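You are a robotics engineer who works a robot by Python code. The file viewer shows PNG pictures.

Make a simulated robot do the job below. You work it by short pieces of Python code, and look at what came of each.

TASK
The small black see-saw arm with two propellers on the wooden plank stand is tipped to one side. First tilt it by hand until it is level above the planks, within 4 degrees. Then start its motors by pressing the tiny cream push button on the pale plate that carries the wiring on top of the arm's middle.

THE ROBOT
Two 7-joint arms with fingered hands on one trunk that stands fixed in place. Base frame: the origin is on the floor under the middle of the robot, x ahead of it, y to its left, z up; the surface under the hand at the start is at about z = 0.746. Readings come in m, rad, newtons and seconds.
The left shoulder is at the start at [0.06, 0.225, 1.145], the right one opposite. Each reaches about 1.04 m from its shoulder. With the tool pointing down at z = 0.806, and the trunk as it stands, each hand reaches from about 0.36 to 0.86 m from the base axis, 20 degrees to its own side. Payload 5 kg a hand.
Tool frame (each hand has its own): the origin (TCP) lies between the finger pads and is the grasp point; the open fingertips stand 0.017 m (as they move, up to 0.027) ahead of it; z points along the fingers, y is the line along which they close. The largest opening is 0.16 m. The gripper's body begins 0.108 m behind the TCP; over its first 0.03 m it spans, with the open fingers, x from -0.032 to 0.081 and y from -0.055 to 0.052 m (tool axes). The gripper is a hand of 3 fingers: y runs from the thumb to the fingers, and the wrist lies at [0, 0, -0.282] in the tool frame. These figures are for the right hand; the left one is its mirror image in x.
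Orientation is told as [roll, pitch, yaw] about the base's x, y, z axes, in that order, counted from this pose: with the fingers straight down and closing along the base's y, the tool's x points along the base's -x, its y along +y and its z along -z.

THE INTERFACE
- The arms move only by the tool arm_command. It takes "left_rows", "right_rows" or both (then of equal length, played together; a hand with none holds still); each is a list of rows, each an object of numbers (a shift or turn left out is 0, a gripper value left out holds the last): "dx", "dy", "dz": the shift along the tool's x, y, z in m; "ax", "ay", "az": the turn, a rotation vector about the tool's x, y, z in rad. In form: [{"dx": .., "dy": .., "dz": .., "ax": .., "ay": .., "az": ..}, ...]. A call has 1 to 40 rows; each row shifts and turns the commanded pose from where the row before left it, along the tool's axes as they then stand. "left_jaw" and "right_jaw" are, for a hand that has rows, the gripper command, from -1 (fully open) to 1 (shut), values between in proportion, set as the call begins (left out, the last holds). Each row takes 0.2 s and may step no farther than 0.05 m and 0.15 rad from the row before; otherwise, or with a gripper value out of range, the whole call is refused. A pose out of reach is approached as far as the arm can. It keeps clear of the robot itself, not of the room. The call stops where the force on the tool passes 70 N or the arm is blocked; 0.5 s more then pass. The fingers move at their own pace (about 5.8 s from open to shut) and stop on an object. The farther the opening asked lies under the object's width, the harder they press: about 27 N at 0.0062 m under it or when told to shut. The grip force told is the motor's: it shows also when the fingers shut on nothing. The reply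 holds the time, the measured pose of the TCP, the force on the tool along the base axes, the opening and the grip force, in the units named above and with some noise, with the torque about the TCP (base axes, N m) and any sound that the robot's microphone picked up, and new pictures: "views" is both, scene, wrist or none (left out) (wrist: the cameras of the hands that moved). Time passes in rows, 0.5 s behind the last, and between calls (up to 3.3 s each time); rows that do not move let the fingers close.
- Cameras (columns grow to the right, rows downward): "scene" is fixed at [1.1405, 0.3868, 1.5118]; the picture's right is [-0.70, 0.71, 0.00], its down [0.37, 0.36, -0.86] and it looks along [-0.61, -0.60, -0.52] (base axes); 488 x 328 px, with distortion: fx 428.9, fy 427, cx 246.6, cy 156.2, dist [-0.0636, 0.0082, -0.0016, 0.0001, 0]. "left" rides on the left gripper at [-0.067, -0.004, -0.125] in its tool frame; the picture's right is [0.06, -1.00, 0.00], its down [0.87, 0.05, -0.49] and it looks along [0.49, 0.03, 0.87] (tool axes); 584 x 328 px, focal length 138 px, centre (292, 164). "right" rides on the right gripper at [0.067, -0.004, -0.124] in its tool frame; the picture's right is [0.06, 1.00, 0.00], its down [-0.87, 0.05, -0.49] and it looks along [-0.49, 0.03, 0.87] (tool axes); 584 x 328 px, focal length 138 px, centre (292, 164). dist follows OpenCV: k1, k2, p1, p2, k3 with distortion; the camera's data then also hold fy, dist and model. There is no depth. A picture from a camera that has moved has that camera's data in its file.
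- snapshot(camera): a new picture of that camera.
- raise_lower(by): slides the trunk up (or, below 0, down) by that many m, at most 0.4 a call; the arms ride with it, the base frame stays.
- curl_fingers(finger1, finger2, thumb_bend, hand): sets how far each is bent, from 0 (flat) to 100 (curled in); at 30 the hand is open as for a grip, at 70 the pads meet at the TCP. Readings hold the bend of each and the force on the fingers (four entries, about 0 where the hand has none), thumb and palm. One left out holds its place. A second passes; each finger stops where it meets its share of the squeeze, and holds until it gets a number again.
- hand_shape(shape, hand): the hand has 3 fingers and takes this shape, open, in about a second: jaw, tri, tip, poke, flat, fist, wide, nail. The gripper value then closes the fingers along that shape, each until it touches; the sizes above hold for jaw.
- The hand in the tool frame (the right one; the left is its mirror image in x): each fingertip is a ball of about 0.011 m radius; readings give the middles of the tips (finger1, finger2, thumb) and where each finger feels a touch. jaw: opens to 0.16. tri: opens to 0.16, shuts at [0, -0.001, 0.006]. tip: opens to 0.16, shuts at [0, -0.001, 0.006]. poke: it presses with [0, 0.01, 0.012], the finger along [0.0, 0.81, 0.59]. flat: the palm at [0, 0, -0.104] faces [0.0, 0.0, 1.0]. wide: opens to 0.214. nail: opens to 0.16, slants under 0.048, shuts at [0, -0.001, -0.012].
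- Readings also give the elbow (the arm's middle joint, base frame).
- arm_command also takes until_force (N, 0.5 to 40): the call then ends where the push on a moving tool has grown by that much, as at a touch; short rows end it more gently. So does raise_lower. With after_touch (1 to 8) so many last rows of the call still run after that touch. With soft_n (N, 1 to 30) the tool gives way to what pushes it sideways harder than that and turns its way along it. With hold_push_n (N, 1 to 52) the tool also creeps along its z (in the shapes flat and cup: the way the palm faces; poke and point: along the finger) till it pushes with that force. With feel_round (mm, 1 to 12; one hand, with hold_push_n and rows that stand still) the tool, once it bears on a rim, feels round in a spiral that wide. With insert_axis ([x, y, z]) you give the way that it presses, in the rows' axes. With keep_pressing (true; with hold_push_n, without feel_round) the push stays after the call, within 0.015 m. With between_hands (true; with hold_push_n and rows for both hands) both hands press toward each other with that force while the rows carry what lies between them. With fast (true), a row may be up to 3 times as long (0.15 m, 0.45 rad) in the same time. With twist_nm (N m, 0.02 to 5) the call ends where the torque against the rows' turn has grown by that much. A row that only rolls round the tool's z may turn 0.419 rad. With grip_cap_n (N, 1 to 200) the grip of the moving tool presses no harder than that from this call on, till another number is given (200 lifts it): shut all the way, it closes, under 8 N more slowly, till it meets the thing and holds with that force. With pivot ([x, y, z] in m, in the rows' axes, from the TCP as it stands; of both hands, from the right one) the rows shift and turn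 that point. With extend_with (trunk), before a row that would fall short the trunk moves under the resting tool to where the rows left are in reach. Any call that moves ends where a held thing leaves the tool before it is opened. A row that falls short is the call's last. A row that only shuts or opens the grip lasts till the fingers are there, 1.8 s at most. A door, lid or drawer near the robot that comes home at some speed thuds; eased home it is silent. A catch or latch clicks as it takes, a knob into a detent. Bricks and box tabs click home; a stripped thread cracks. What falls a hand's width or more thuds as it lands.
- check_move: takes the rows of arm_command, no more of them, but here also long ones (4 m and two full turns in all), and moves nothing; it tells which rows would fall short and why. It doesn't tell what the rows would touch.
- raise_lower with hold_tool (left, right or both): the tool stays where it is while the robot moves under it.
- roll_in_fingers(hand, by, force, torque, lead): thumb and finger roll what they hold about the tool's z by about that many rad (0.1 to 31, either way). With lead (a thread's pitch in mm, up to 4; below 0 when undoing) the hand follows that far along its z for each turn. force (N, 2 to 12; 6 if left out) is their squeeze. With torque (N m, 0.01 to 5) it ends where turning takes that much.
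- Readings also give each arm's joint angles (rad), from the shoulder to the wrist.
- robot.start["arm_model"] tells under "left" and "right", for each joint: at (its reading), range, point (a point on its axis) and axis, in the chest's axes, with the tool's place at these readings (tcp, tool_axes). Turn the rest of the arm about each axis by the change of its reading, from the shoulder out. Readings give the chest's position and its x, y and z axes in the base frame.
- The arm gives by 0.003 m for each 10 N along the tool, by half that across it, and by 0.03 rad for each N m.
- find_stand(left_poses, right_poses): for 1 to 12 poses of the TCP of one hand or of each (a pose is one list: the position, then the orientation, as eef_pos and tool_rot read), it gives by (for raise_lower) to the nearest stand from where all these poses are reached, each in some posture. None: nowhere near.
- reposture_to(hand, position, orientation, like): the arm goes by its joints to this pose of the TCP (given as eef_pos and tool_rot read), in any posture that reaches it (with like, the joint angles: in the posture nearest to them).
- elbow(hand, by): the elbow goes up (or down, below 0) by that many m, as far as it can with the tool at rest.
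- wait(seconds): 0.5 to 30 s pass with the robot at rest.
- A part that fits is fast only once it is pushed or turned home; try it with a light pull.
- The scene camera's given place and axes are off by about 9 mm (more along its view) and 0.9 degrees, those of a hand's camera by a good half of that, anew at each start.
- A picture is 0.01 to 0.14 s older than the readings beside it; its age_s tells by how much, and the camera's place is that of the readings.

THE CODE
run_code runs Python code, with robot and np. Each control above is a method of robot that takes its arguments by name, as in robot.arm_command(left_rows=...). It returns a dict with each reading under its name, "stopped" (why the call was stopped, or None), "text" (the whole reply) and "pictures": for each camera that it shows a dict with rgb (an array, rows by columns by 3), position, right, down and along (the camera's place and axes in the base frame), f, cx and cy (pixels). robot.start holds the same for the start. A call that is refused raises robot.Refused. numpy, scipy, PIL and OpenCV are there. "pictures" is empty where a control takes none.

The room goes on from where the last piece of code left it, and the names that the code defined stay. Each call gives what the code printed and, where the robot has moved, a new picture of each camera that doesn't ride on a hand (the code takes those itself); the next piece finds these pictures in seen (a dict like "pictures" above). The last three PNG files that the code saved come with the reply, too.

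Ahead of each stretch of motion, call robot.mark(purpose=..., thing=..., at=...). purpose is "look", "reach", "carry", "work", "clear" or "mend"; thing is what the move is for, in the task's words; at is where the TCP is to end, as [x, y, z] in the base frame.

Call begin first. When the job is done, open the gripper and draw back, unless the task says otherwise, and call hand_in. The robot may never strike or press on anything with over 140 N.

Request:
begin()

```text
The code runs in /workdir/runs/start0.
time_s: 0.0
left_eef_pos: [0.6168, 0.162, 1.1886]
left_tool_rot: [-0.001, 0.001, -0.001]
left_force: [0.1, 0.2, -0.6]
left_ft_torque: [0.01, 0.01, -0.01]
left_opening: 0.16
left_finger_force: 0.1
left_shape: jaw
left_bend: [30.0, 30.0, 30.0]
left_finger forces: [0.1, 0.0, 0.0, 0.0, 0.0, 0.1]
left_fingertips: [[-0.0147, 0.0908, 0.0057], [0.0146, 0.091, 0.0066], [0.0, -0.091, 0.0051]]
left_joint angles: [-0.337, 0.511, -0.059, 1.302, -0.838, 1.728, 1.382]
left_elbow: [0.277, 0.2726, 1.4833]
right_eef_pos: [0.5214, -0.3555, 1.2458]
right_tool_rot: [-0.001, 0.001, 0.001]
right_force: [-0.8, 0.6, 0.8]
right_ft_torque: [-0.02, -0.02, 0.02]
right_opening: 0.1602
right_finger_force: 0.0
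right_shape: jaw
right_bend: [30.0, 30.0, 30.0]
right_finger forces: [0.1, 0.1, 0.0, 0.0, 0.0, 0.0]
right_fingertips: [[0.0157, 0.0906, 0.0069], [-0.0148, 0.0901, 0.0061], [-0.0001, -0.0921, 0.005]]
right_joint angles: [0.038, 0.171, 0.066, 1.466, -0.941, 1.836, -2.101]
right_elbow: [0.1667, -0.3608, 1.512]
trunk travel left (down, up): [-0.533, 0.057]
chest position: [-0.0002, 0.0001, 1.1442]
chest axes: [[1.0, 0.0, -0.0001], [0.0, 1.0, 0.0], [0.0001, 0.0, 1.0]]
at 0 s; pictures: scene
```

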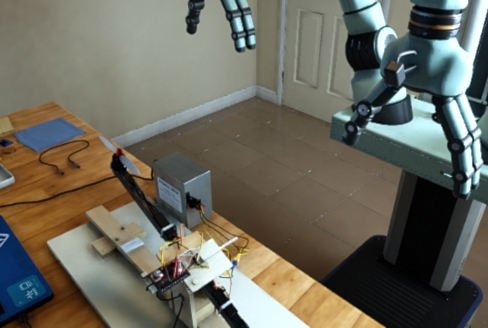

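```python
from PIL import Image
import cv2, json
print(robot.start.keys())
def save(p,name,s=2):
    im=Image.fromarray(p['rgb']); im=im.resize((im.width*s,im.height*s),Image.LANCZOS); im.save(name)
P0={}
for c in ['scene','left','right']:
    r=robot.snapshot(camera=c)
    p=r['pictures'][c]; P0[c]=p
    print(c,{k:v for k,v in p.items() if k!='rgb'})
    save(p,c+'0.png',3)
print(robot.start['arm_model'])
```

```text
dict_keys(['stopped', 'text', 'time_s', 'left_eef_pos', 'left_tool_rot', 'left_force', 'left_ft_torque', 'left_opening', 'left_finger_force', 'left_shape', 'left_bend', 'left_finger forces', 'left_fingertips', 'left_joint angles', 'left_elbow', 'right_eef_pos', 'right_tool_rot', 'right_force', 'right_ft_torque', 'right_opening', 'right_finger_force', 'right_shape', 'right_bend', 'right_finger forces', 'right_fingertips', 'right_joint angles', 'right_elbow', 'trunk travel left (down, up)', 'chest position', 'chest axes', 'pictures', 'arm_model'])
scene {'position': array([1.1405, 0.3868, 1.5118]), 'right': array([-0.7009,  0.7133,  0.    ]), 'down': array([ 0.3695,  0.3631, -0.8553]), 'along': array([-0.6101, -0.5995, -0.5181]), 'f': 428.9, 'cx': 246.6, 'cy': 156.2, 'fy': 427.0, 'dist': array([-0.0636,  0.0082, -0.0016,  0.0001,  0.    ]), 'model': 'radial', 'age_s': 0.076}
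left {'position': array([0.6831, 0.1587, 1.3151]), 'right': array([-6.040e-02, -9.982e-01,  6.000e-04]), 'down': array([-0.8695,  0.0529,  0.4911]), 'along': array([-0.4902,  0.0292, -0.8711]), 'f': 138.1, 'cx': 292.0, 'cy': 164.0, 'age_s': 0.039}
right {'position': array([ 0.4563, -0.3601,  1.3704]), 'right': array([-0.0621,  0.9981, -0.0011]), 'down': array([0.8679, 0.0545, 0.4938]), 'along': array([ 0.493 ,  0.0297, -0.8696]), 'f': 138.1, 'cx': 292.0, 'cy': 164.0, 'age_s': 0.026}
{'left': {'at': [-0.33598, 0.51156, -0.05986, 1.30132, -0.83863, 1.727, 1.38195], 'range': [[-2.25147, 2.25147], [-1.46608, 2.05949], [-2.56563, 2.56563], [0.03491, 2.56563], [-2.86234, 2.86234], [-2.86234, 2.86234], [-3.00197, 3.00197]], 'point': [[0.0599, 0.1663, -0.1603], [0.0599, 0.2249, 0.0001], [0.1156, 0.2426, 0.1055], [0.2782, 0.2691, 0.3366], [0.3925, 0.2412, 0.3582], [0.6169, 0.1617, 0.3262], [0.6169, 0.1617, 0.2562]], 'axis': [[-0.0001, 0.3429, 0.9394], [0.3298, 0.8868, -0.3237], [-0.462, -0.1474, -0.8745], [0.2799, 0.9114, -0.3015], [-0.9342, 0.331, 0.1333], [-0.1627, 0.8505, 0.5001], [-0.0002, 0.0, 1.0]], 'slides': [False, False, False, False, False, False, False], 'tcp': [0.617, 0.1617, 0.0445], 'tool_axes': [[-1.0, 0.0, -0.0002], [0.0, 1.0, 0.0], [0.0002, 0.0, -1.0]]}, 'right': {'at': [0.0391, 0.17174, 0.0672, 1.46608, -0.94161, 1.83678, -2.10138], 'range': [[-2.25147, 2.25147], [-1.46608, 2.05949], [-2.56563, 2.56563], [0.03491, 2.56563], [-2.86234, 2.86234], [-2.86234, 2.86234], [-3.00197, 3.00197]], 'point': [[0.0599, -0.1662, -0.1603], [0.0599, -0.2248, 0.0001], [0.0805, -0.2662, 0.1114], [0.1668, -0.3597, 0.3651], [0.2822, -0.3678, 0.3954], [0.5218, -0.3561, 0.3827], [0.5218, -0.3561, 0.3127]], 'axis': [[0.0001, 0.3429, -0.9394], [0.0391, 0.9387, 0.3426], [0.1708, -0.3441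, 0.9233], [-0.0271, 0.935, 0.3535], [0.9974, 0.0489, -0.053], [0.4383, 0.7468, -0.5002], [0.0001, 0.0, -1.0]], 'slides': [False, False, False, False, False, False, False], 'tcp': [0.5219, -0.3561, 0.101], 'tool_axes': [[-1.0, 0.0001, -0.0001], [0.0001, 1.0, -0.0001], [0.0001, 0.0, -1.0]]}}
at 0 s; pictures: scene0.png, left0.png, right0.png
```

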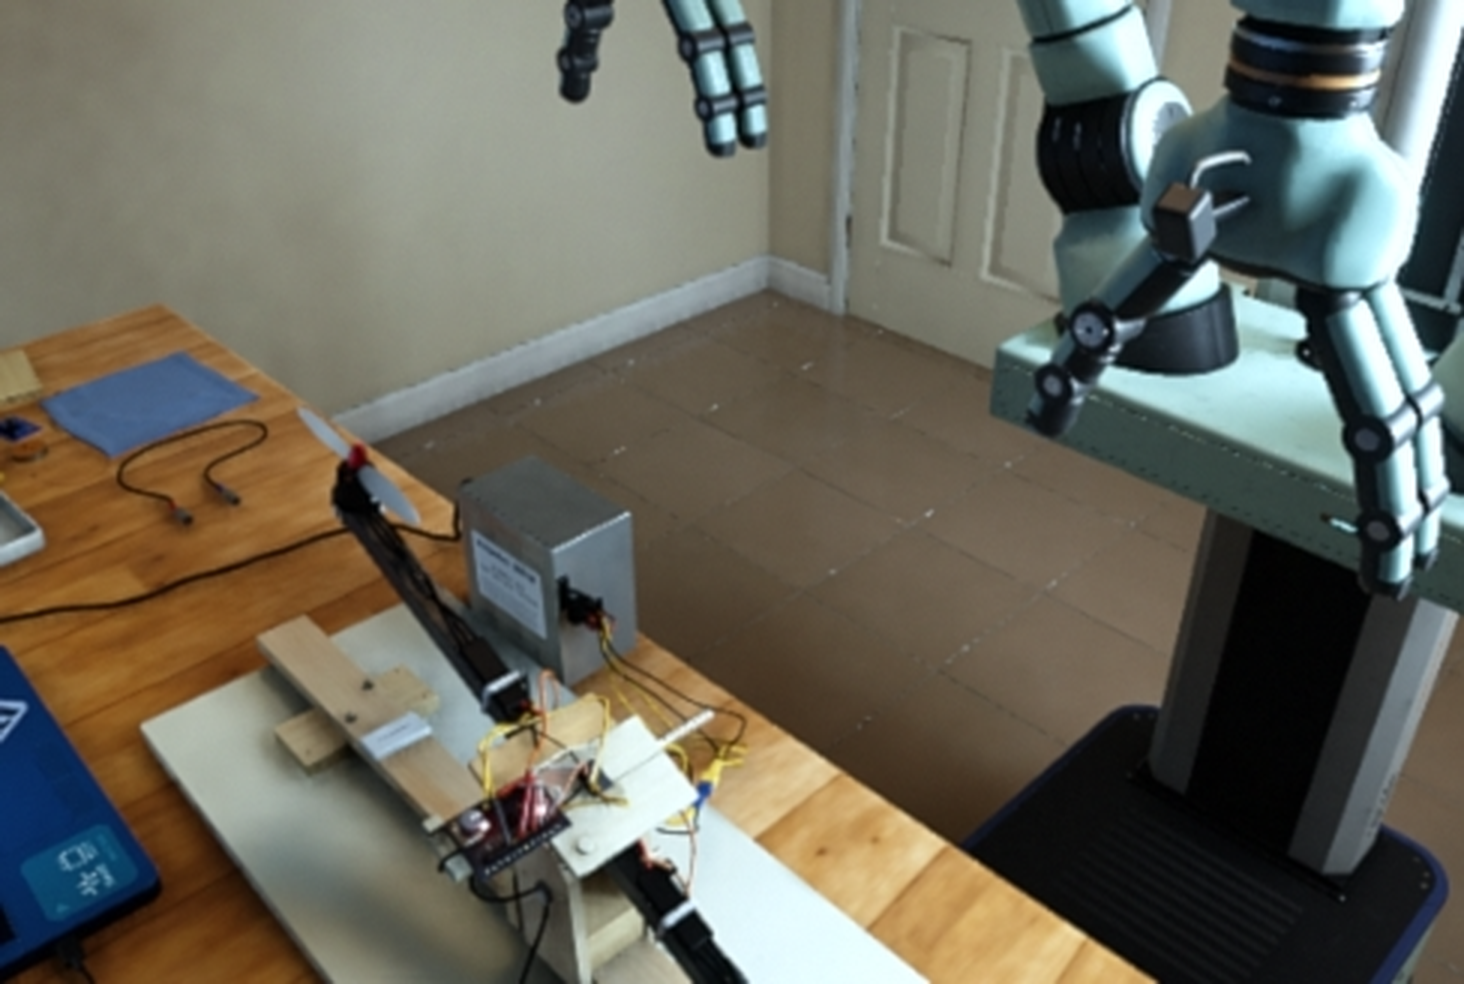

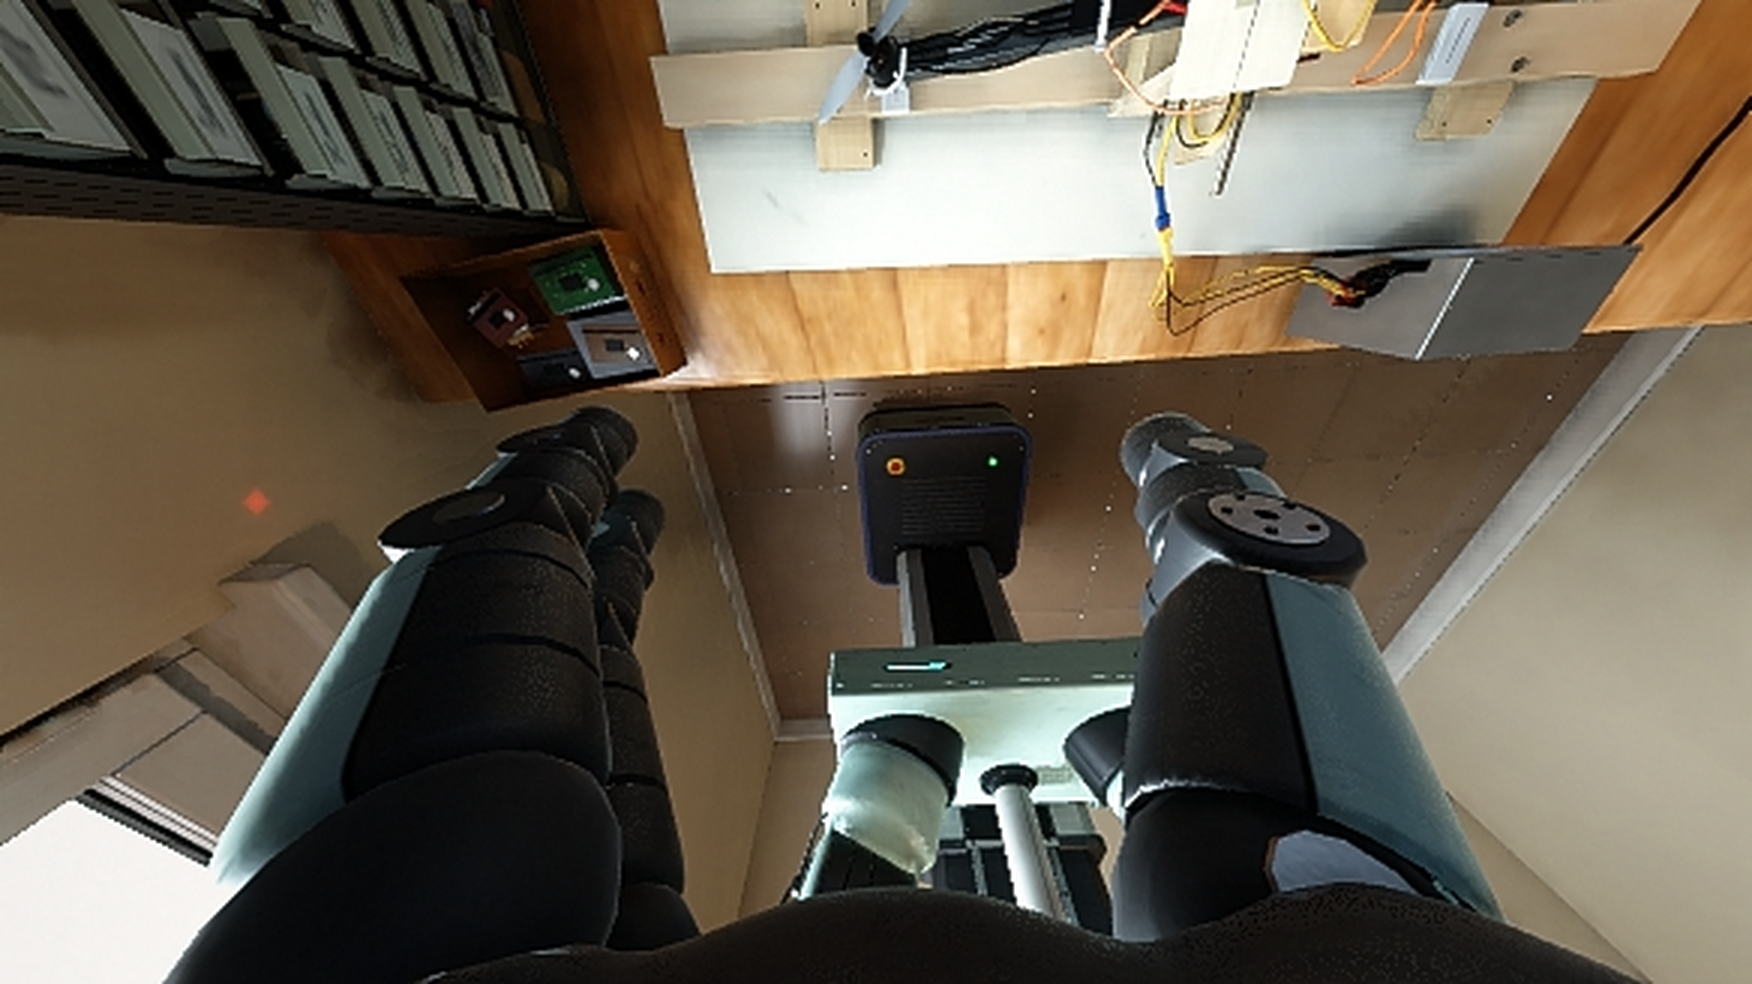

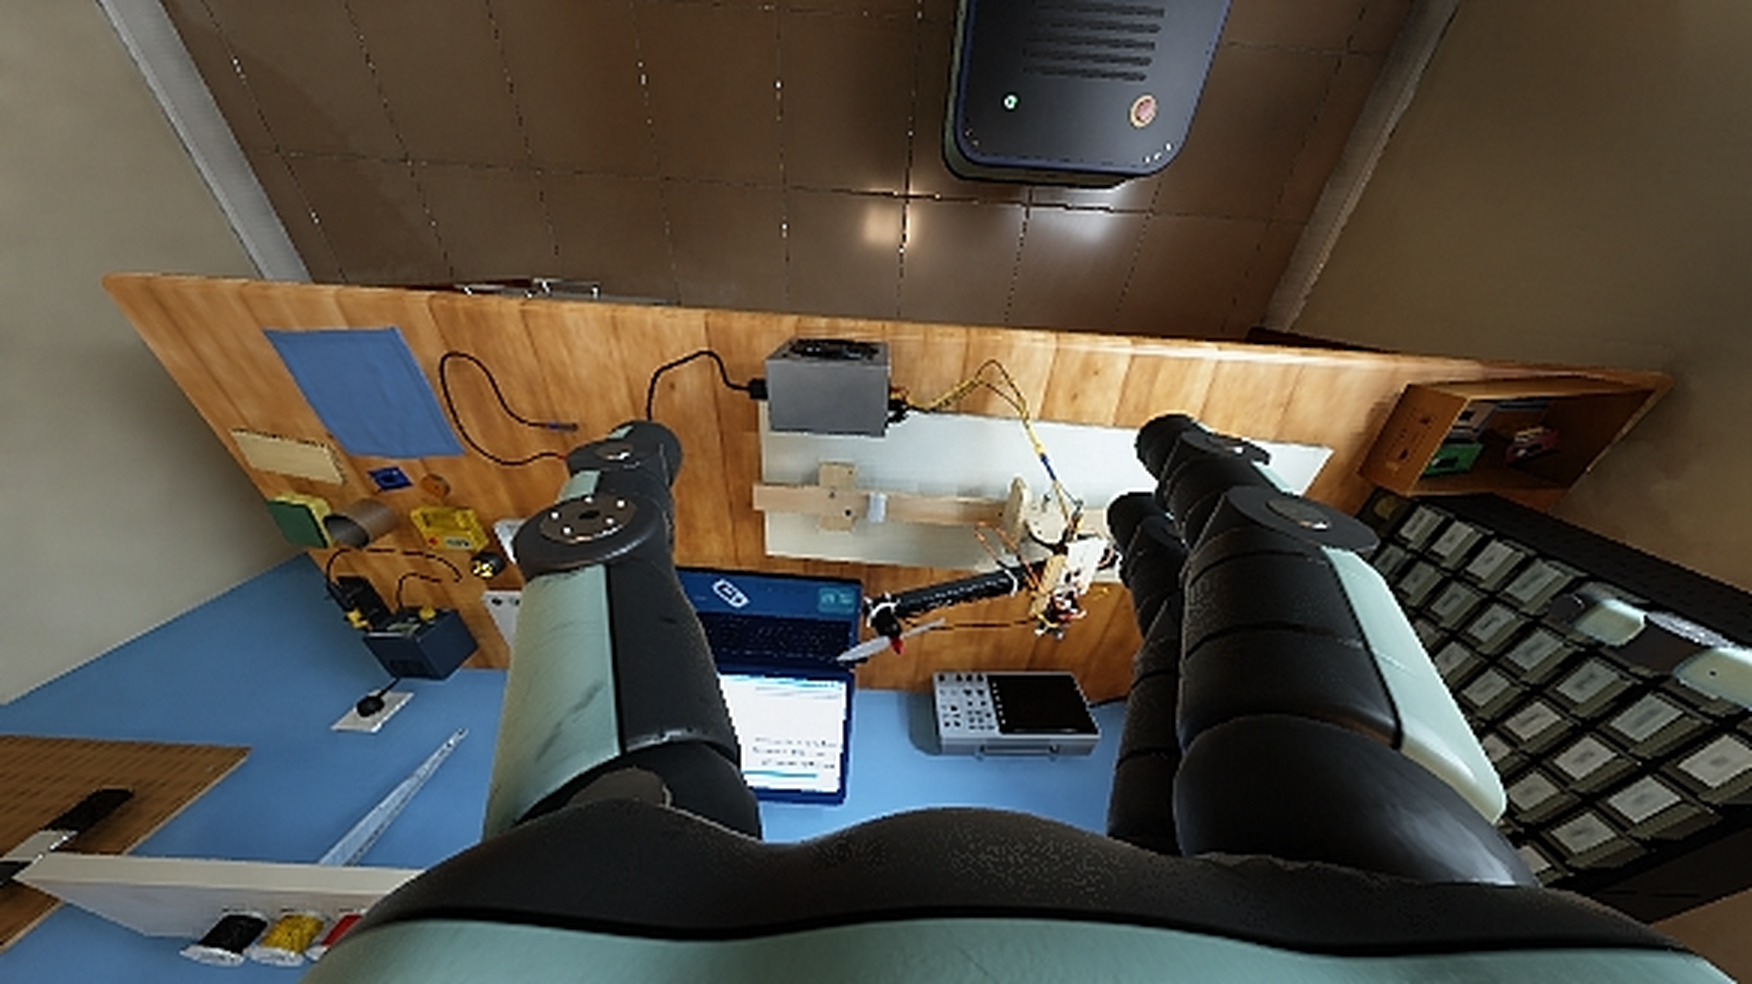

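```python
def crop(p,box,name,s=8,grid=10):
    x0,y0,x1,y1=box
    rgb=p['rgb'] if isinstance(p,dict) else p
    im=Image.fromarray(np.clip(rgb,0,255).astype(np.uint8)).crop(box).resize(((x1-x0)*s,(y1-y0)*s),Image.BICUBIC)
    a=np.array(im)
    if grid:
        for x in range((x0//grid+1)*grid,x1,grid):
            X=int((x-x0+0.5)*s); cv2.line(a,(X,0),(X,8),(0,255,0),1); cv2.putText(a,str(x),(X-12,20),0,0.4,(0,255,0),1)
        for y in range((y0//grid+1)*grid,y1,grid):
            Y=int((y-y0+0.5)*s); cv2.line(a,(0,Y),(8,Y),(0,255,0),1); cv2.putText(a,str(y),(10,Y+4),0,0.4,(0,255,0),1)
    Image.fromarray(a).save(name)
def avg(c,n=8):
    ps=[robot.snapshot(camera=c)['pictures'][c] for i in range(n)]
    p=dict(ps[-1]); p['rgb']=np.mean([q['rgb'].astype(float) for q in ps],0).round().astype(np.uint8); return p
A0={c:avg(c) for c in ['scene','left','right']}
crop(A0['scene'],(80,120,270,328),'a.png',6)
crop(A0['left'],(200,0,584,130),'b.png',4)
crop(A0['right'],(240,130,400,230),'c.png',9)
print(robot.snapshot(camera='scene')['text'])
```

```text
taken
at 0 s; pictures: a.png, b.png, c.png
```

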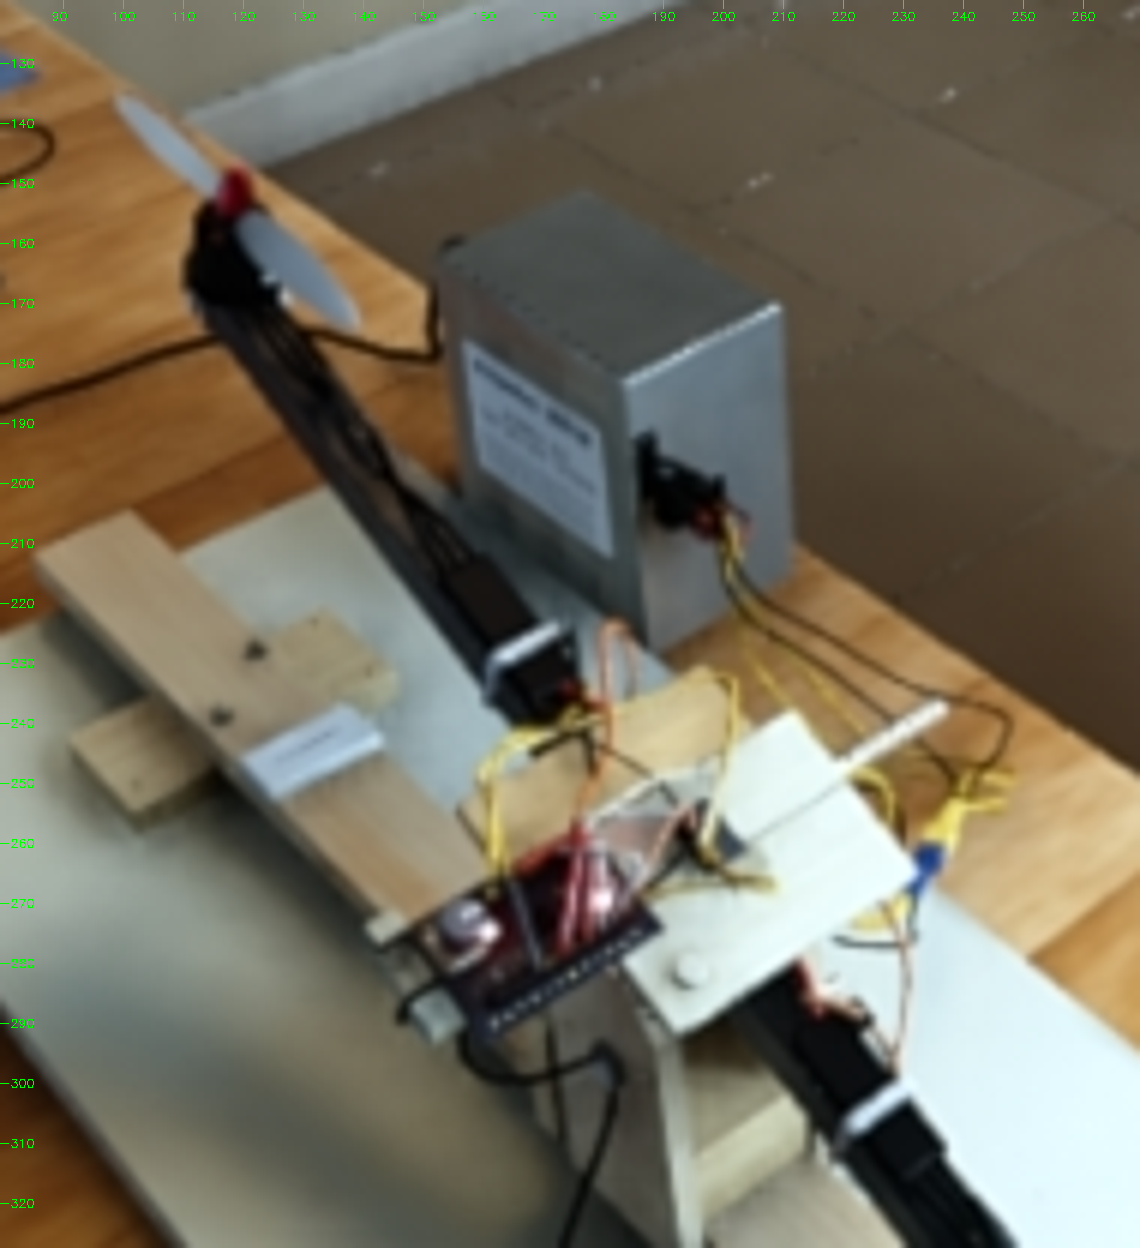

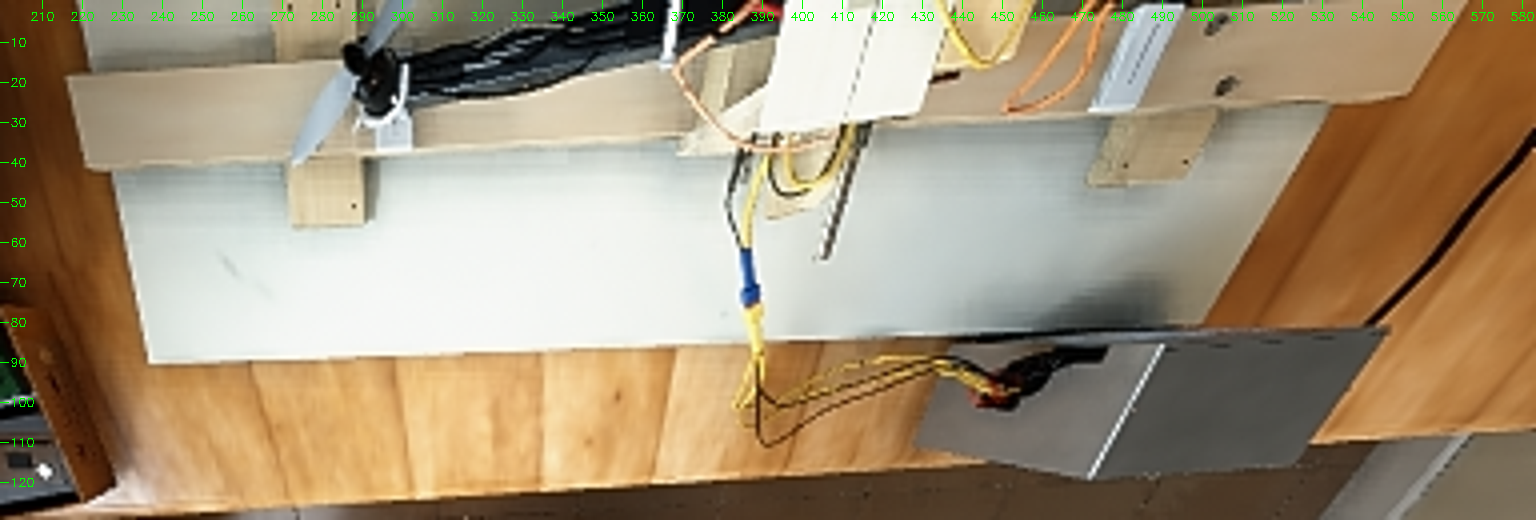

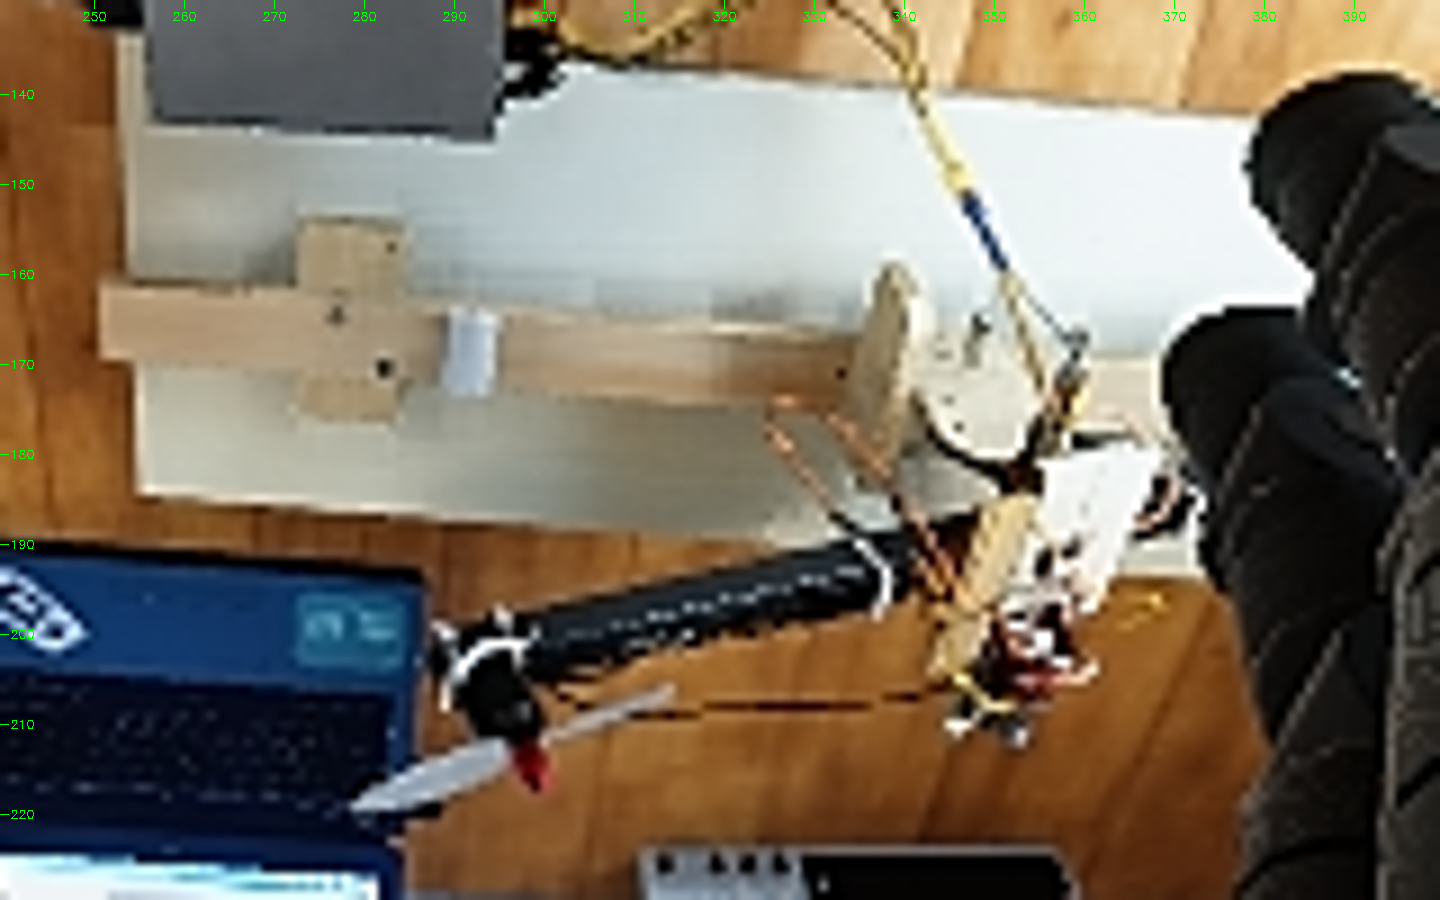

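```python
from scipy.spatial.transform import Rotation as Rot
from scipy.optimize import least_squares
np.set_printoptions(precision=4,suppress=True,linewidth=160)
def camR(p):
    R=np.array([p['right'],p['down'],p['along']]).T
    u,s,vt=np.linalg.svd(R); return u@vt
def adj(p,d):
    q=dict(p); R=camR(p); q['position']=np.array(p['position'])+R@d[:3]; R=R@Rot.from_rotvec(d[3:]).as_matrix()
    q['right'],q['down'],q['along']=R.T; return q
def proj(p,X):
    X=np.atleast_2d(X); c=(X-p['position'])@camR(p); x=c[:,0]/c[:,2]; y=c[:,1]/c[:,2]
    if 'dist' in p:
        k1,k2,p1,p2,k3=p['dist']; r2=x*x+y*y; g=1+k1*r2+k2*r2**2+k3*r2**3
        x,y=x*g+2*p1*x*y+p2*(r2+2*x*x), y*g+p1*(r2+2*y*y)+2*p2*x*y
    return np.stack([p['f']*x+p['cx'],p.get('fy',p['f'])*y+p['cy']],1).squeeze()
def ray(p,uv):
    K=np.array([[p['f'],0,p['cx']],[0,p.get('fy',p['f']),p['cy']],[0,0,1]])
    xy=cv2.undistortPoints(np.array([[uv]],float),K,np.array(p.get('dist',np.zeros(5)),float)).ravel()
    d=camR(p)@np.array([*xy,1]); return np.array(p['position']),d/np.linalg.norm(d)
def tri(obs):
    A=np.zeros((3,3));b=np.zeros(3)
    for p,uv in obs:
        o,d=ray(p,uv); M=np.eye(3)-np.outer(d,d); A+=M;b+=M@o
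    return np.linalg.solve(A,b)
def onplane(p,uv,ax,v):
    o,d=ray(p,uv); return o+d*(v-o[ax])/d[ax]
pts={
'screwA':dict(scene=(122.5,228.3),left=(506.75,21.5),right=(277.3,165)),
'screwB':dict(scene=(116.8,239.3),left=(503.75,5.5),right=(282.7,170.9)),
'psu++':dict(scene=(184.2,183.8),left=(490.75,85.75),right=(295,145.6)),
'psu-+':dict(scene=(210,170.8),left=(472.5,119.5),right=(295.7,114.3)),
'psu+-':dict(scene=(152.8,163),left=(547.25,81.75),right=(256.4,143.8)),
'psu--':dict(scene=(177.8,151.7),left=(525,115.75)),
'plank--':dict(scene=(101.7,205),left=(552.5,23.75),right=(251.2,161.8)),
'plank+-':dict(scene=(85.8,212.2),right=(251.2,169.8)),
'red':dict(scene=(119.7,148.3),right=(300,217.8)),
'plate-+':dict(scene=(232.8,265.3),left=(389.25,33.75),right=(368.3,179.7)),
'plate--':dict(scene=(212.2,238),left=(430,29),right=(355.6,180.9)),
'plate++':dict(scene=(193.3,292.5),right=(361.9,197.8)),
'zip':dict(scene=(237.5,238),left=(405.75,65)),
'blue':dict(scene=(235,263),left=(387.5,72.5),right=(348,152.8)),
'hole1':dict(scene=(133,223.7),left=(496.5,40.25)),
'hole2':dict(scene=(140.3,234.7),left=(481.5,41.5),right=(283.6,157.4)),
'prop1':dict(scene=(99.3,135.5),right=(278.8,219.6)),
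'prop2':dict(scene=(139.2,174.2),right=(315,206.5)),
'tieR':dict(scene=(167.5,227.3),right=(338.3,194)),
}
cams=['scene','left','right']
names=list(pts)
X0=np.array([tri([(A0[c],uv) for c,uv in pts[n].items()]) for n in names])
sig={'scene':(0.007,0.012),'left':(0.004,0.007),'right':(0.004,0.007)}
def res(v):
    r=[];C={}
    for i,c in enumerate(cams):
        d=v[6*i:6*i+6]; C[c]=adj(A0[c],d); r+=list(d[:3]/sig[c][0])+list(d[3:]/sig[c][1])
    X=v[18:].reshape(-1,3)
    for n,x in zip(names,X):
        for c,uv in pts[n].items(): r+=list((proj(C[c],x)-uv)/0.6)
    return np.array(r)
s=least_squares(res,np.r_[np.zeros(18),X0.ravel()],loss='soft_l1')
D={c:s.x[6*i:6*i+6] for i,c in enumerate(cams)}; print(D)
C0={c:adj(A0[c],D[c]) for c in cams}
for n,x,x0 in zip(names,s.x[18:].reshape(-1,3),X0): print(n,x,x0,[ (proj(C0[c],x)-uv).round(1) for c,uv in pts[n].items()])
```

```text
{'scene': array([-0.0122,  0.0024,  0.0055,  0.0037, -0.0098, -0.0138]), 'left': array([-0.0055,  0.0045,  0.0019,  0.0017, -0.0047,  0.0005]), 'right': array([-0.0017,  0.0037, -0.0001, -0.0042, -0.0032,  0.0018])}
screwA [ 0.7927 -0.4133  0.8084] [ 0.7855 -0.4057  0.8151] [array([0.1, 0.2]), array([0.1, 0.1]), array([-0. ,  0.1])]
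screwB [ 0.8241 -0.3866  0.8078] [ 0.8168 -0.3796  0.8144] [array([0.2, 0.5]), array([0.4, 0.2]), array([ 0.1, -0. ])]
psu++ [ 0.6478 -0.3407  0.9093] [ 0.6426 -0.3338  0.9143] [array([0. , 0.3]), array([0.2, 0.2]), array([ 0.1, -0.1])]
psu-+ [ 0.5612 -0.3457  0.9067] [ 0.5489 -0.3435  0.9043] [array([-0. ,  0.1]), array([-0.2,  0.9]), array([-0.3,  6.3])]
psu+- [ 0.648  -0.4774  0.9086] [ 0.6425 -0.4676  0.9161] [array([-0.3,  0.1]), array([0.1, 0.2]), array([ 0.5, -0.4])]
psu-- [ 0.5678 -0.4735  0.9141] [ 0.5855 -0.4098  0.9542] [array([-0.1, -0.4]), array([-0.2, -0.2])]
plank-- [ 0.7817 -0.5369  0.8078] [ 0.7741 -0.5251  0.8175] [array([ 0.3, -0.2]), array([-0.2, -0.5]), array([-0.4, -0.2])]
plank+- [ 0.8278 -0.5394  0.8064] [ 0.8138 -0.5303  0.8108] [array([-0., -0.]), array([ 0., -0.])]
red [ 0.8112 -0.3165  1.0861] [ 0.7959 -0.3121  1.0875] [array([-0.2, -0.1]), array([ 0.2, -0.2])]
plate-+ [ 0.7621 -0.044   0.9295] [ 0.7581 -0.0398  0.9325] [array([0.2, 0.2]), array([ 0.3, -0.2]), array([ 0.2, -0.9])]
plate-- [ 0.7582 -0.1062  0.9546] [ 0.7525 -0.1016  0.9567] [array([-0.2, -0.1]), array([-0.1,  0.1]), array([0.1, 0.2])]
plate++ [ 0.8571 -0.0415  0.9339] [ 0.8481 -0.0356  0.9306] [array([-0.1, -0. ]), array([ 0.2, -0.1])]
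zip [ 0.705  -0.0931  0.931 ] [ 0.7062 -0.0753  0.9509] [array([-0.4, -0.5]), array([-0.8, -0.1])]
blue [ 0.6955 -0.1106  0.8407] [ 0.6907 -0.1068  0.8418] [array([-0.1,  0.2]), array([0.3, 0.3]), array([0.2, 0.1])]
hole1 [ 0.7568 -0.4258  0.7953] [ 0.7567 -0.3881  0.8277] [array([0. , 0.1]), array([0., 0.])]
hole2 [ 0.7603 -0.3879  0.7883] [ 0.7533 -0.3797  0.7952] [array([ 0.1, -1.1]), array([-1., -1.]), array([-0.5, -0.1])]
prop1 [ 0.8187 -0.3821  1.0917] [ 0.8022 -0.3763  1.0938] [array([0.1, 0.1]), array([-0.2,  0.2])]
prop2 [ 0.8041 -0.2659  1.0454] [ 0.7903 -0.2613  1.0457] [array([-0., -0.]), array([ 0., -0.])]
tieR [ 0.8127 -0.1694  0.9741] [ 0.7998 -0.1626  0.972 ] [array([0.4, 0.1]), array([-1.1,  0.9])]
at 0 s; pictures: none, as the robot has not moved
```

```python
L,S,Rr=C0['left'],C0['scene'],C0['right']
print('left plank end',onplane(L,(217,19),2,0.807),onplane(L,(221.5,42.3),2,0.807))
for n,uv in dict(lmotor=(294,21.5),lspin=(288,12.5),ltie=(295,30),lprop=(273.7,41),ltie2=(366.7,16),ltie2top=(367,5)).items(): print(n,[onplane(L,uv,0,x) for x in (0.80,0.815)])
for n,uv in dict(button=(194.7,281.5),tieL=(225.8,305.8),armbot=(241,327),motorR=(118,164),tieR=(167.5,227.3)).items(): print(n,[onplane(S,uv,0,x) for x in (0.812,0.825,0.845)])
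def rect(p,o,u,v,w,h,res):
    U,V=np.meshgrid(np.arange(int(w/res))*res,np.arange(int(h/res))*res)
    X=np.array(o)+U[...,None]*np.array(u)+V[...,None]*np.array(v)
    uv=proj(p,X.reshape(-1,3)).reshape(*U.shape,2).astype(np.float32)-0.5
    return cv2.remap(p['rgb'],uv[...,0],uv[...,1],cv2.INTER_CUBIC)
def side(p,x,y0=-0.45,y1=0.25,z0=0.75,z1=1.12,res=0.0005):
    a=rect(p,[x,y0,z1],[0,1,0],[0,0,-1],y1-y0,z1-z0,res)
    for y in np.arange(np.ceil(y0/0.05)*0.05,y1,0.05):
        cv2.putText(a,'%.2f'%y,(int((y-y0)/res)-15,12),0,0.4,(0,255,0))
        for z in np.arange(np.ceil(z0/0.05)*0.05,z1,0.05):
            cv2.circle(a,(int((y-y0)/res),int((z1-z)/res)),2,(0,255,0),-1)
            cv2.putText(a,'%.2f'%z,(0,int((z1-z)/res)),0,0.4,(0,255,0))
    return a
for n,p in zip('abc',(S,Rr,L)): Image.fromarray(side(p,0.812)).save(n+'.png')
```

```text
left plank end [0.8475 0.3554 0.807 ] [0.8    0.3583 0.807 ]
lmotor [array([0.8   , 0.1539, 0.9066]), array([0.815 , 0.1525, 0.856 ])]
lspin [array([0.8   , 0.1655, 0.9503]), array([0.815 , 0.1657, 0.9052])]
ltie [array([0.8   , 0.1509, 0.8546]), array([0.815 , 0.1492, 0.7976])]
lprop [array([0.8   , 0.2132, 0.7777]), array([0.815 , 0.2192, 0.7113])]
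ltie2 [array([ 0.8   , -0.0022,  0.9017]), array([ 0.815 , -0.0229,  0.8506])]
ltie2top [array([0.8   , 0.0202, 0.9516]), array([0.815 , 0.0024, 0.9066])]
button [array([ 0.812 , -0.0983,  0.8822]), array([ 0.825 , -0.0799,  0.9065]), array([ 0.845 , -0.0516,  0.9439])]
tieL [array([ 0.812 , -0.01  ,  0.8891]), array([0.825 , 0.005 , 0.9131]), array([0.845, 0.028, 0.95 ])]
armbot [array([0.812 , 0.0288, 0.8665]), array([0.825 , 0.0423, 0.8914]), array([0.845 , 0.063 , 0.9297])]
motorR [array([ 0.812 , -0.3338,  1.0418]), array([ 0.825 , -0.3062,  1.0598]), array([ 0.845 , -0.2638,  1.0877])]
tieR [array([ 0.812 , -0.172 ,  0.9724]), array([ 0.825 , -0.1507,  0.9931]), array([ 0.845 , -0.118 ,  1.0251])]
at 0 s; pictures: a.png, b.png, c.png
```

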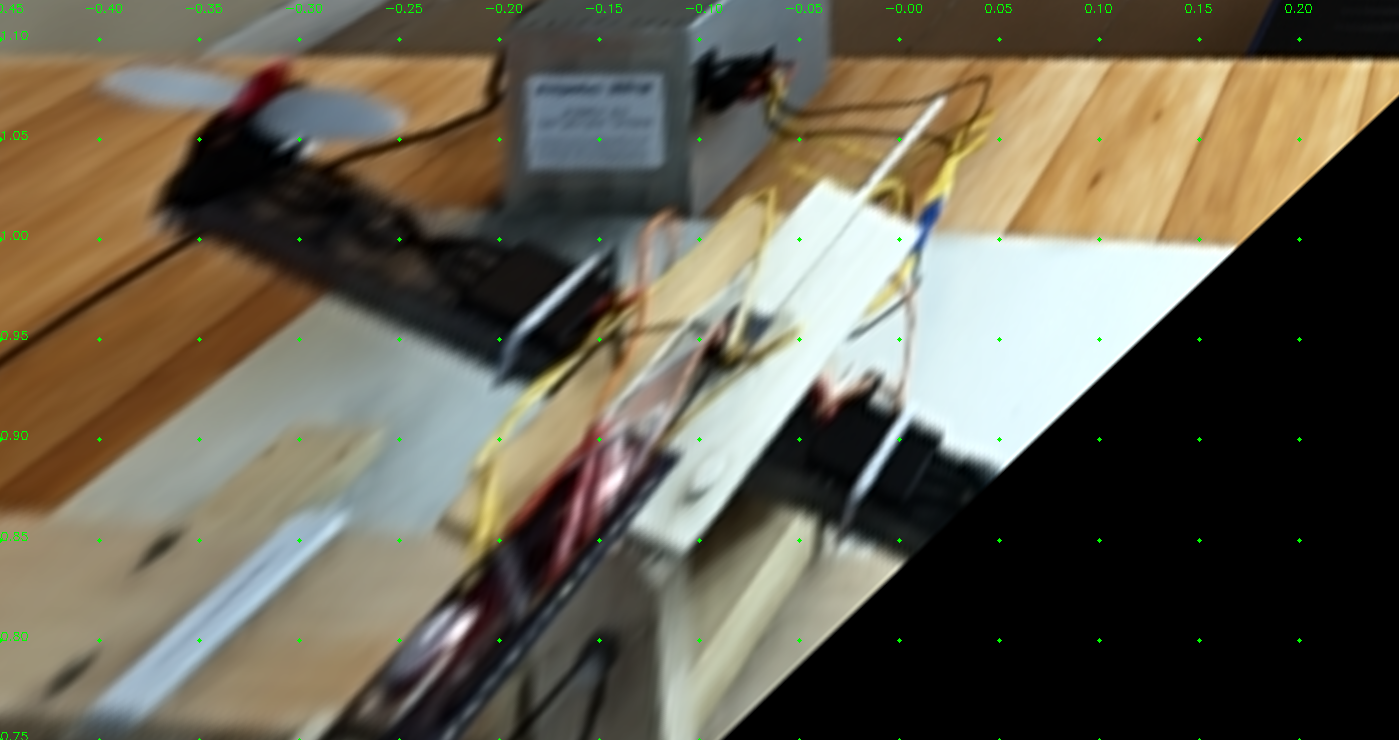

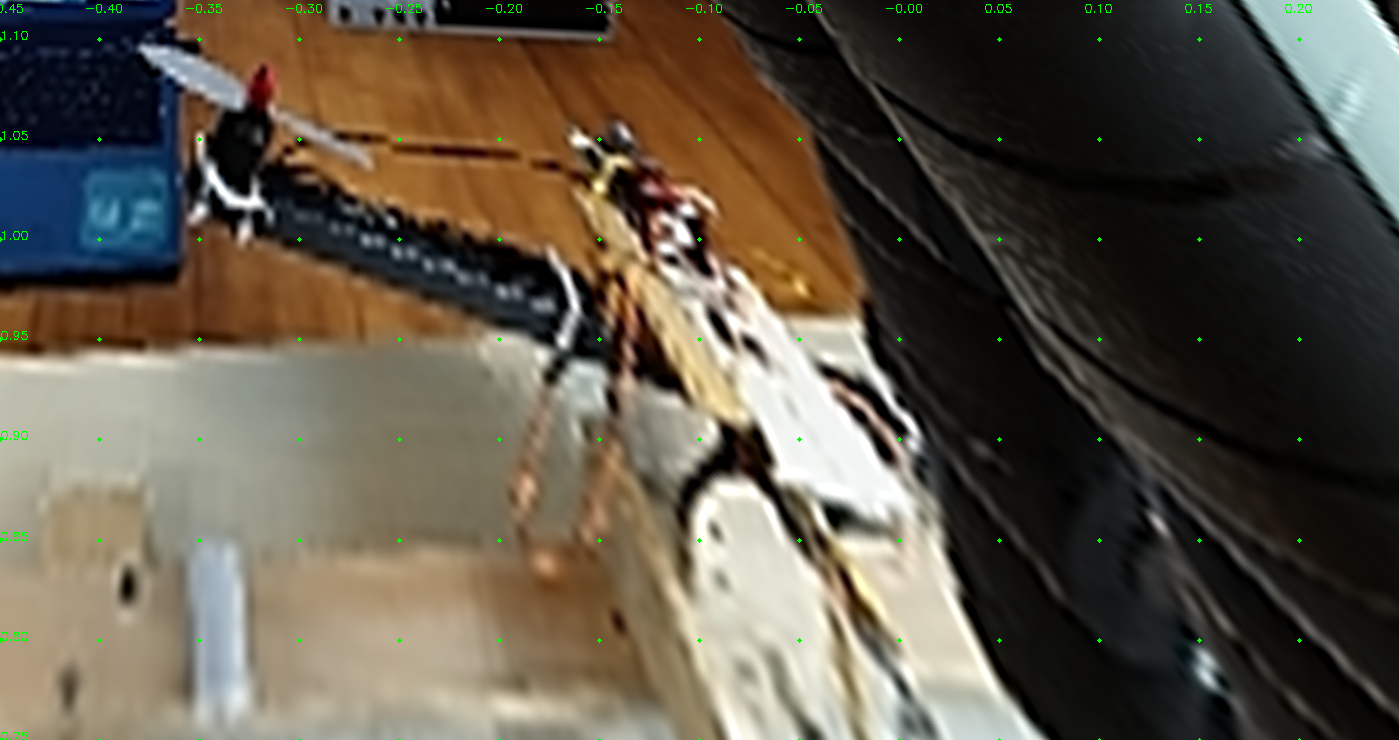

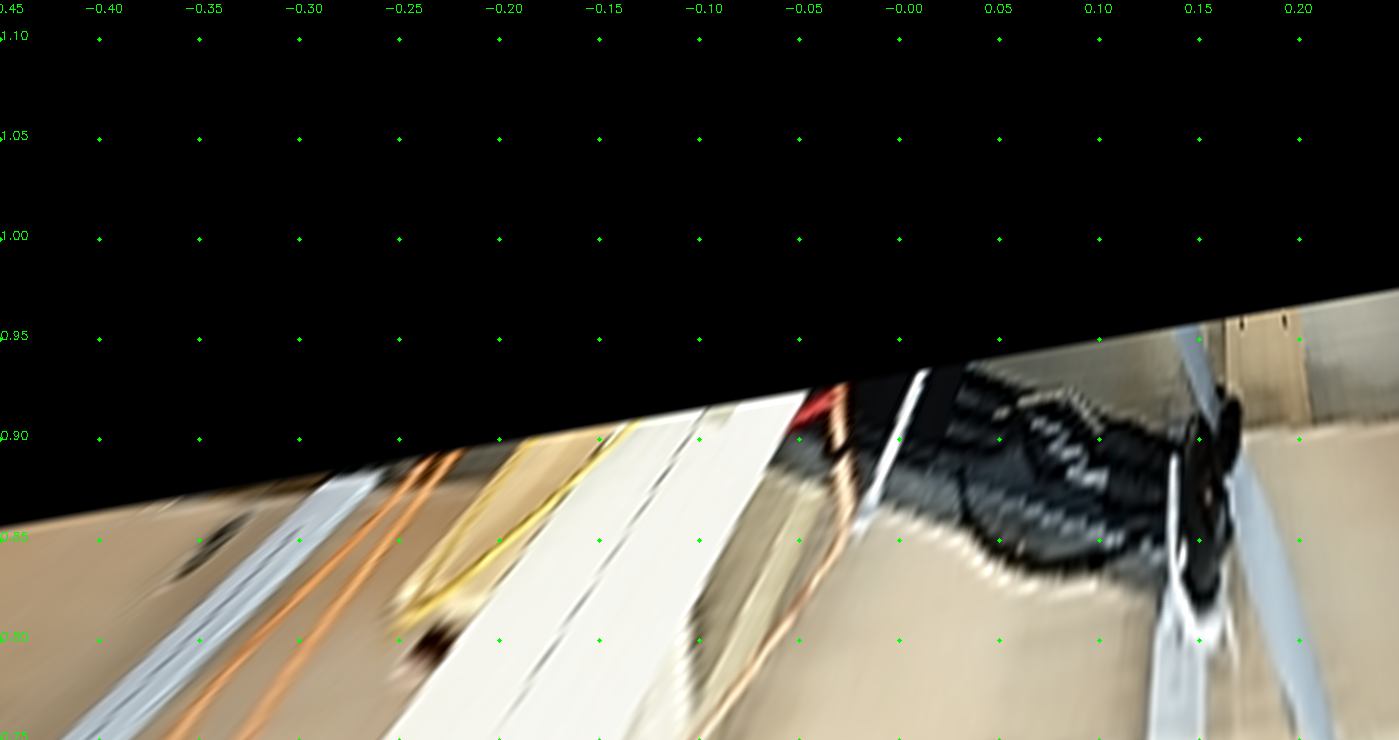

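```python
print('orange loop',tri([(S,(183,223.7)),(Rr,(327.2,174.8)),(L,(451.5,27))]))
robot.mark(purpose='reach',thing='cream push button',at=[0.6168,0.162,1.1886])
r=robot.hand_shape(shape='poke',hand='left'); print(r['text'])
crop(avg('scene',3),(320,0,488,230),'a.png',5)
save(robot.snapshot(camera='left')['pictures']['left'],'b.png',2)
```

```text
orange loop [ 0.7619 -0.1982  0.9175]
time_s: 1.6
left_eef_pos: [0.6168, 0.162, 1.1887]
left_tool_rot: [-0.001, 0.001, -0.001]
left_force: [0.4, 0.5, 0.5]
left_ft_torque: [-0.02, 0.0, 0.01]
left_opening: 0.0003
left_finger_force: 0.2
left_shape: poke
left_bend: [71.0, 71.0, 100.0]
left_finger forces: [0.1, 0.0, 0.0, 0.0, 0.1, 0.0]
left_fingertips: [[-0.015, 0.0233, -0.0199], [0.0156, 0.0239, -0.02], [0.0002, 0.0286, -0.0172]]
left_joint angles: [-0.337, 0.511, -0.059, 1.3, -0.84, 1.728, 1.382]
left_elbow: [0.277, 0.2726, 1.4833]
right_eef_pos: [0.5214, -0.3555, 1.2458]
right_tool_rot: [-0.001, 0.001, 0.001]
right_force: [0.9, 0.2, 0.1]
right_ft_torque: [0.0, -0.03, -0.01]
right_opening: 0.1602
right_finger_force: 0.0
right_shape: jaw
right_bend: [30.0, 30.0, 30.0]
right_finger forces: [0.0, 0.1, 0.0, 0.0, 0.1, 0.0]
right_fingertips: [[0.0157, 0.0906, 0.0069], [-0.0148, 0.0901, 0.0061], [-0.0001, -0.0921, 0.005]]
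right_joint angles: [0.038, 0.171, 0.066, 1.466, -0.941, 1.836, -2.101]
right_elbow: [0.1667, -0.3608, 1.512]
trunk travel left (down, up): [-0.533, 0.057]
chest position: [-0.0002, 0.0, 1.1442]
chest axes: [[1.0, 0.0, -0.0001], [0.0, 1.0, 0.0001], [0.0001, -0.0001, 1.0]]
at 2 s; pictures: scene, a.png, b.png
```

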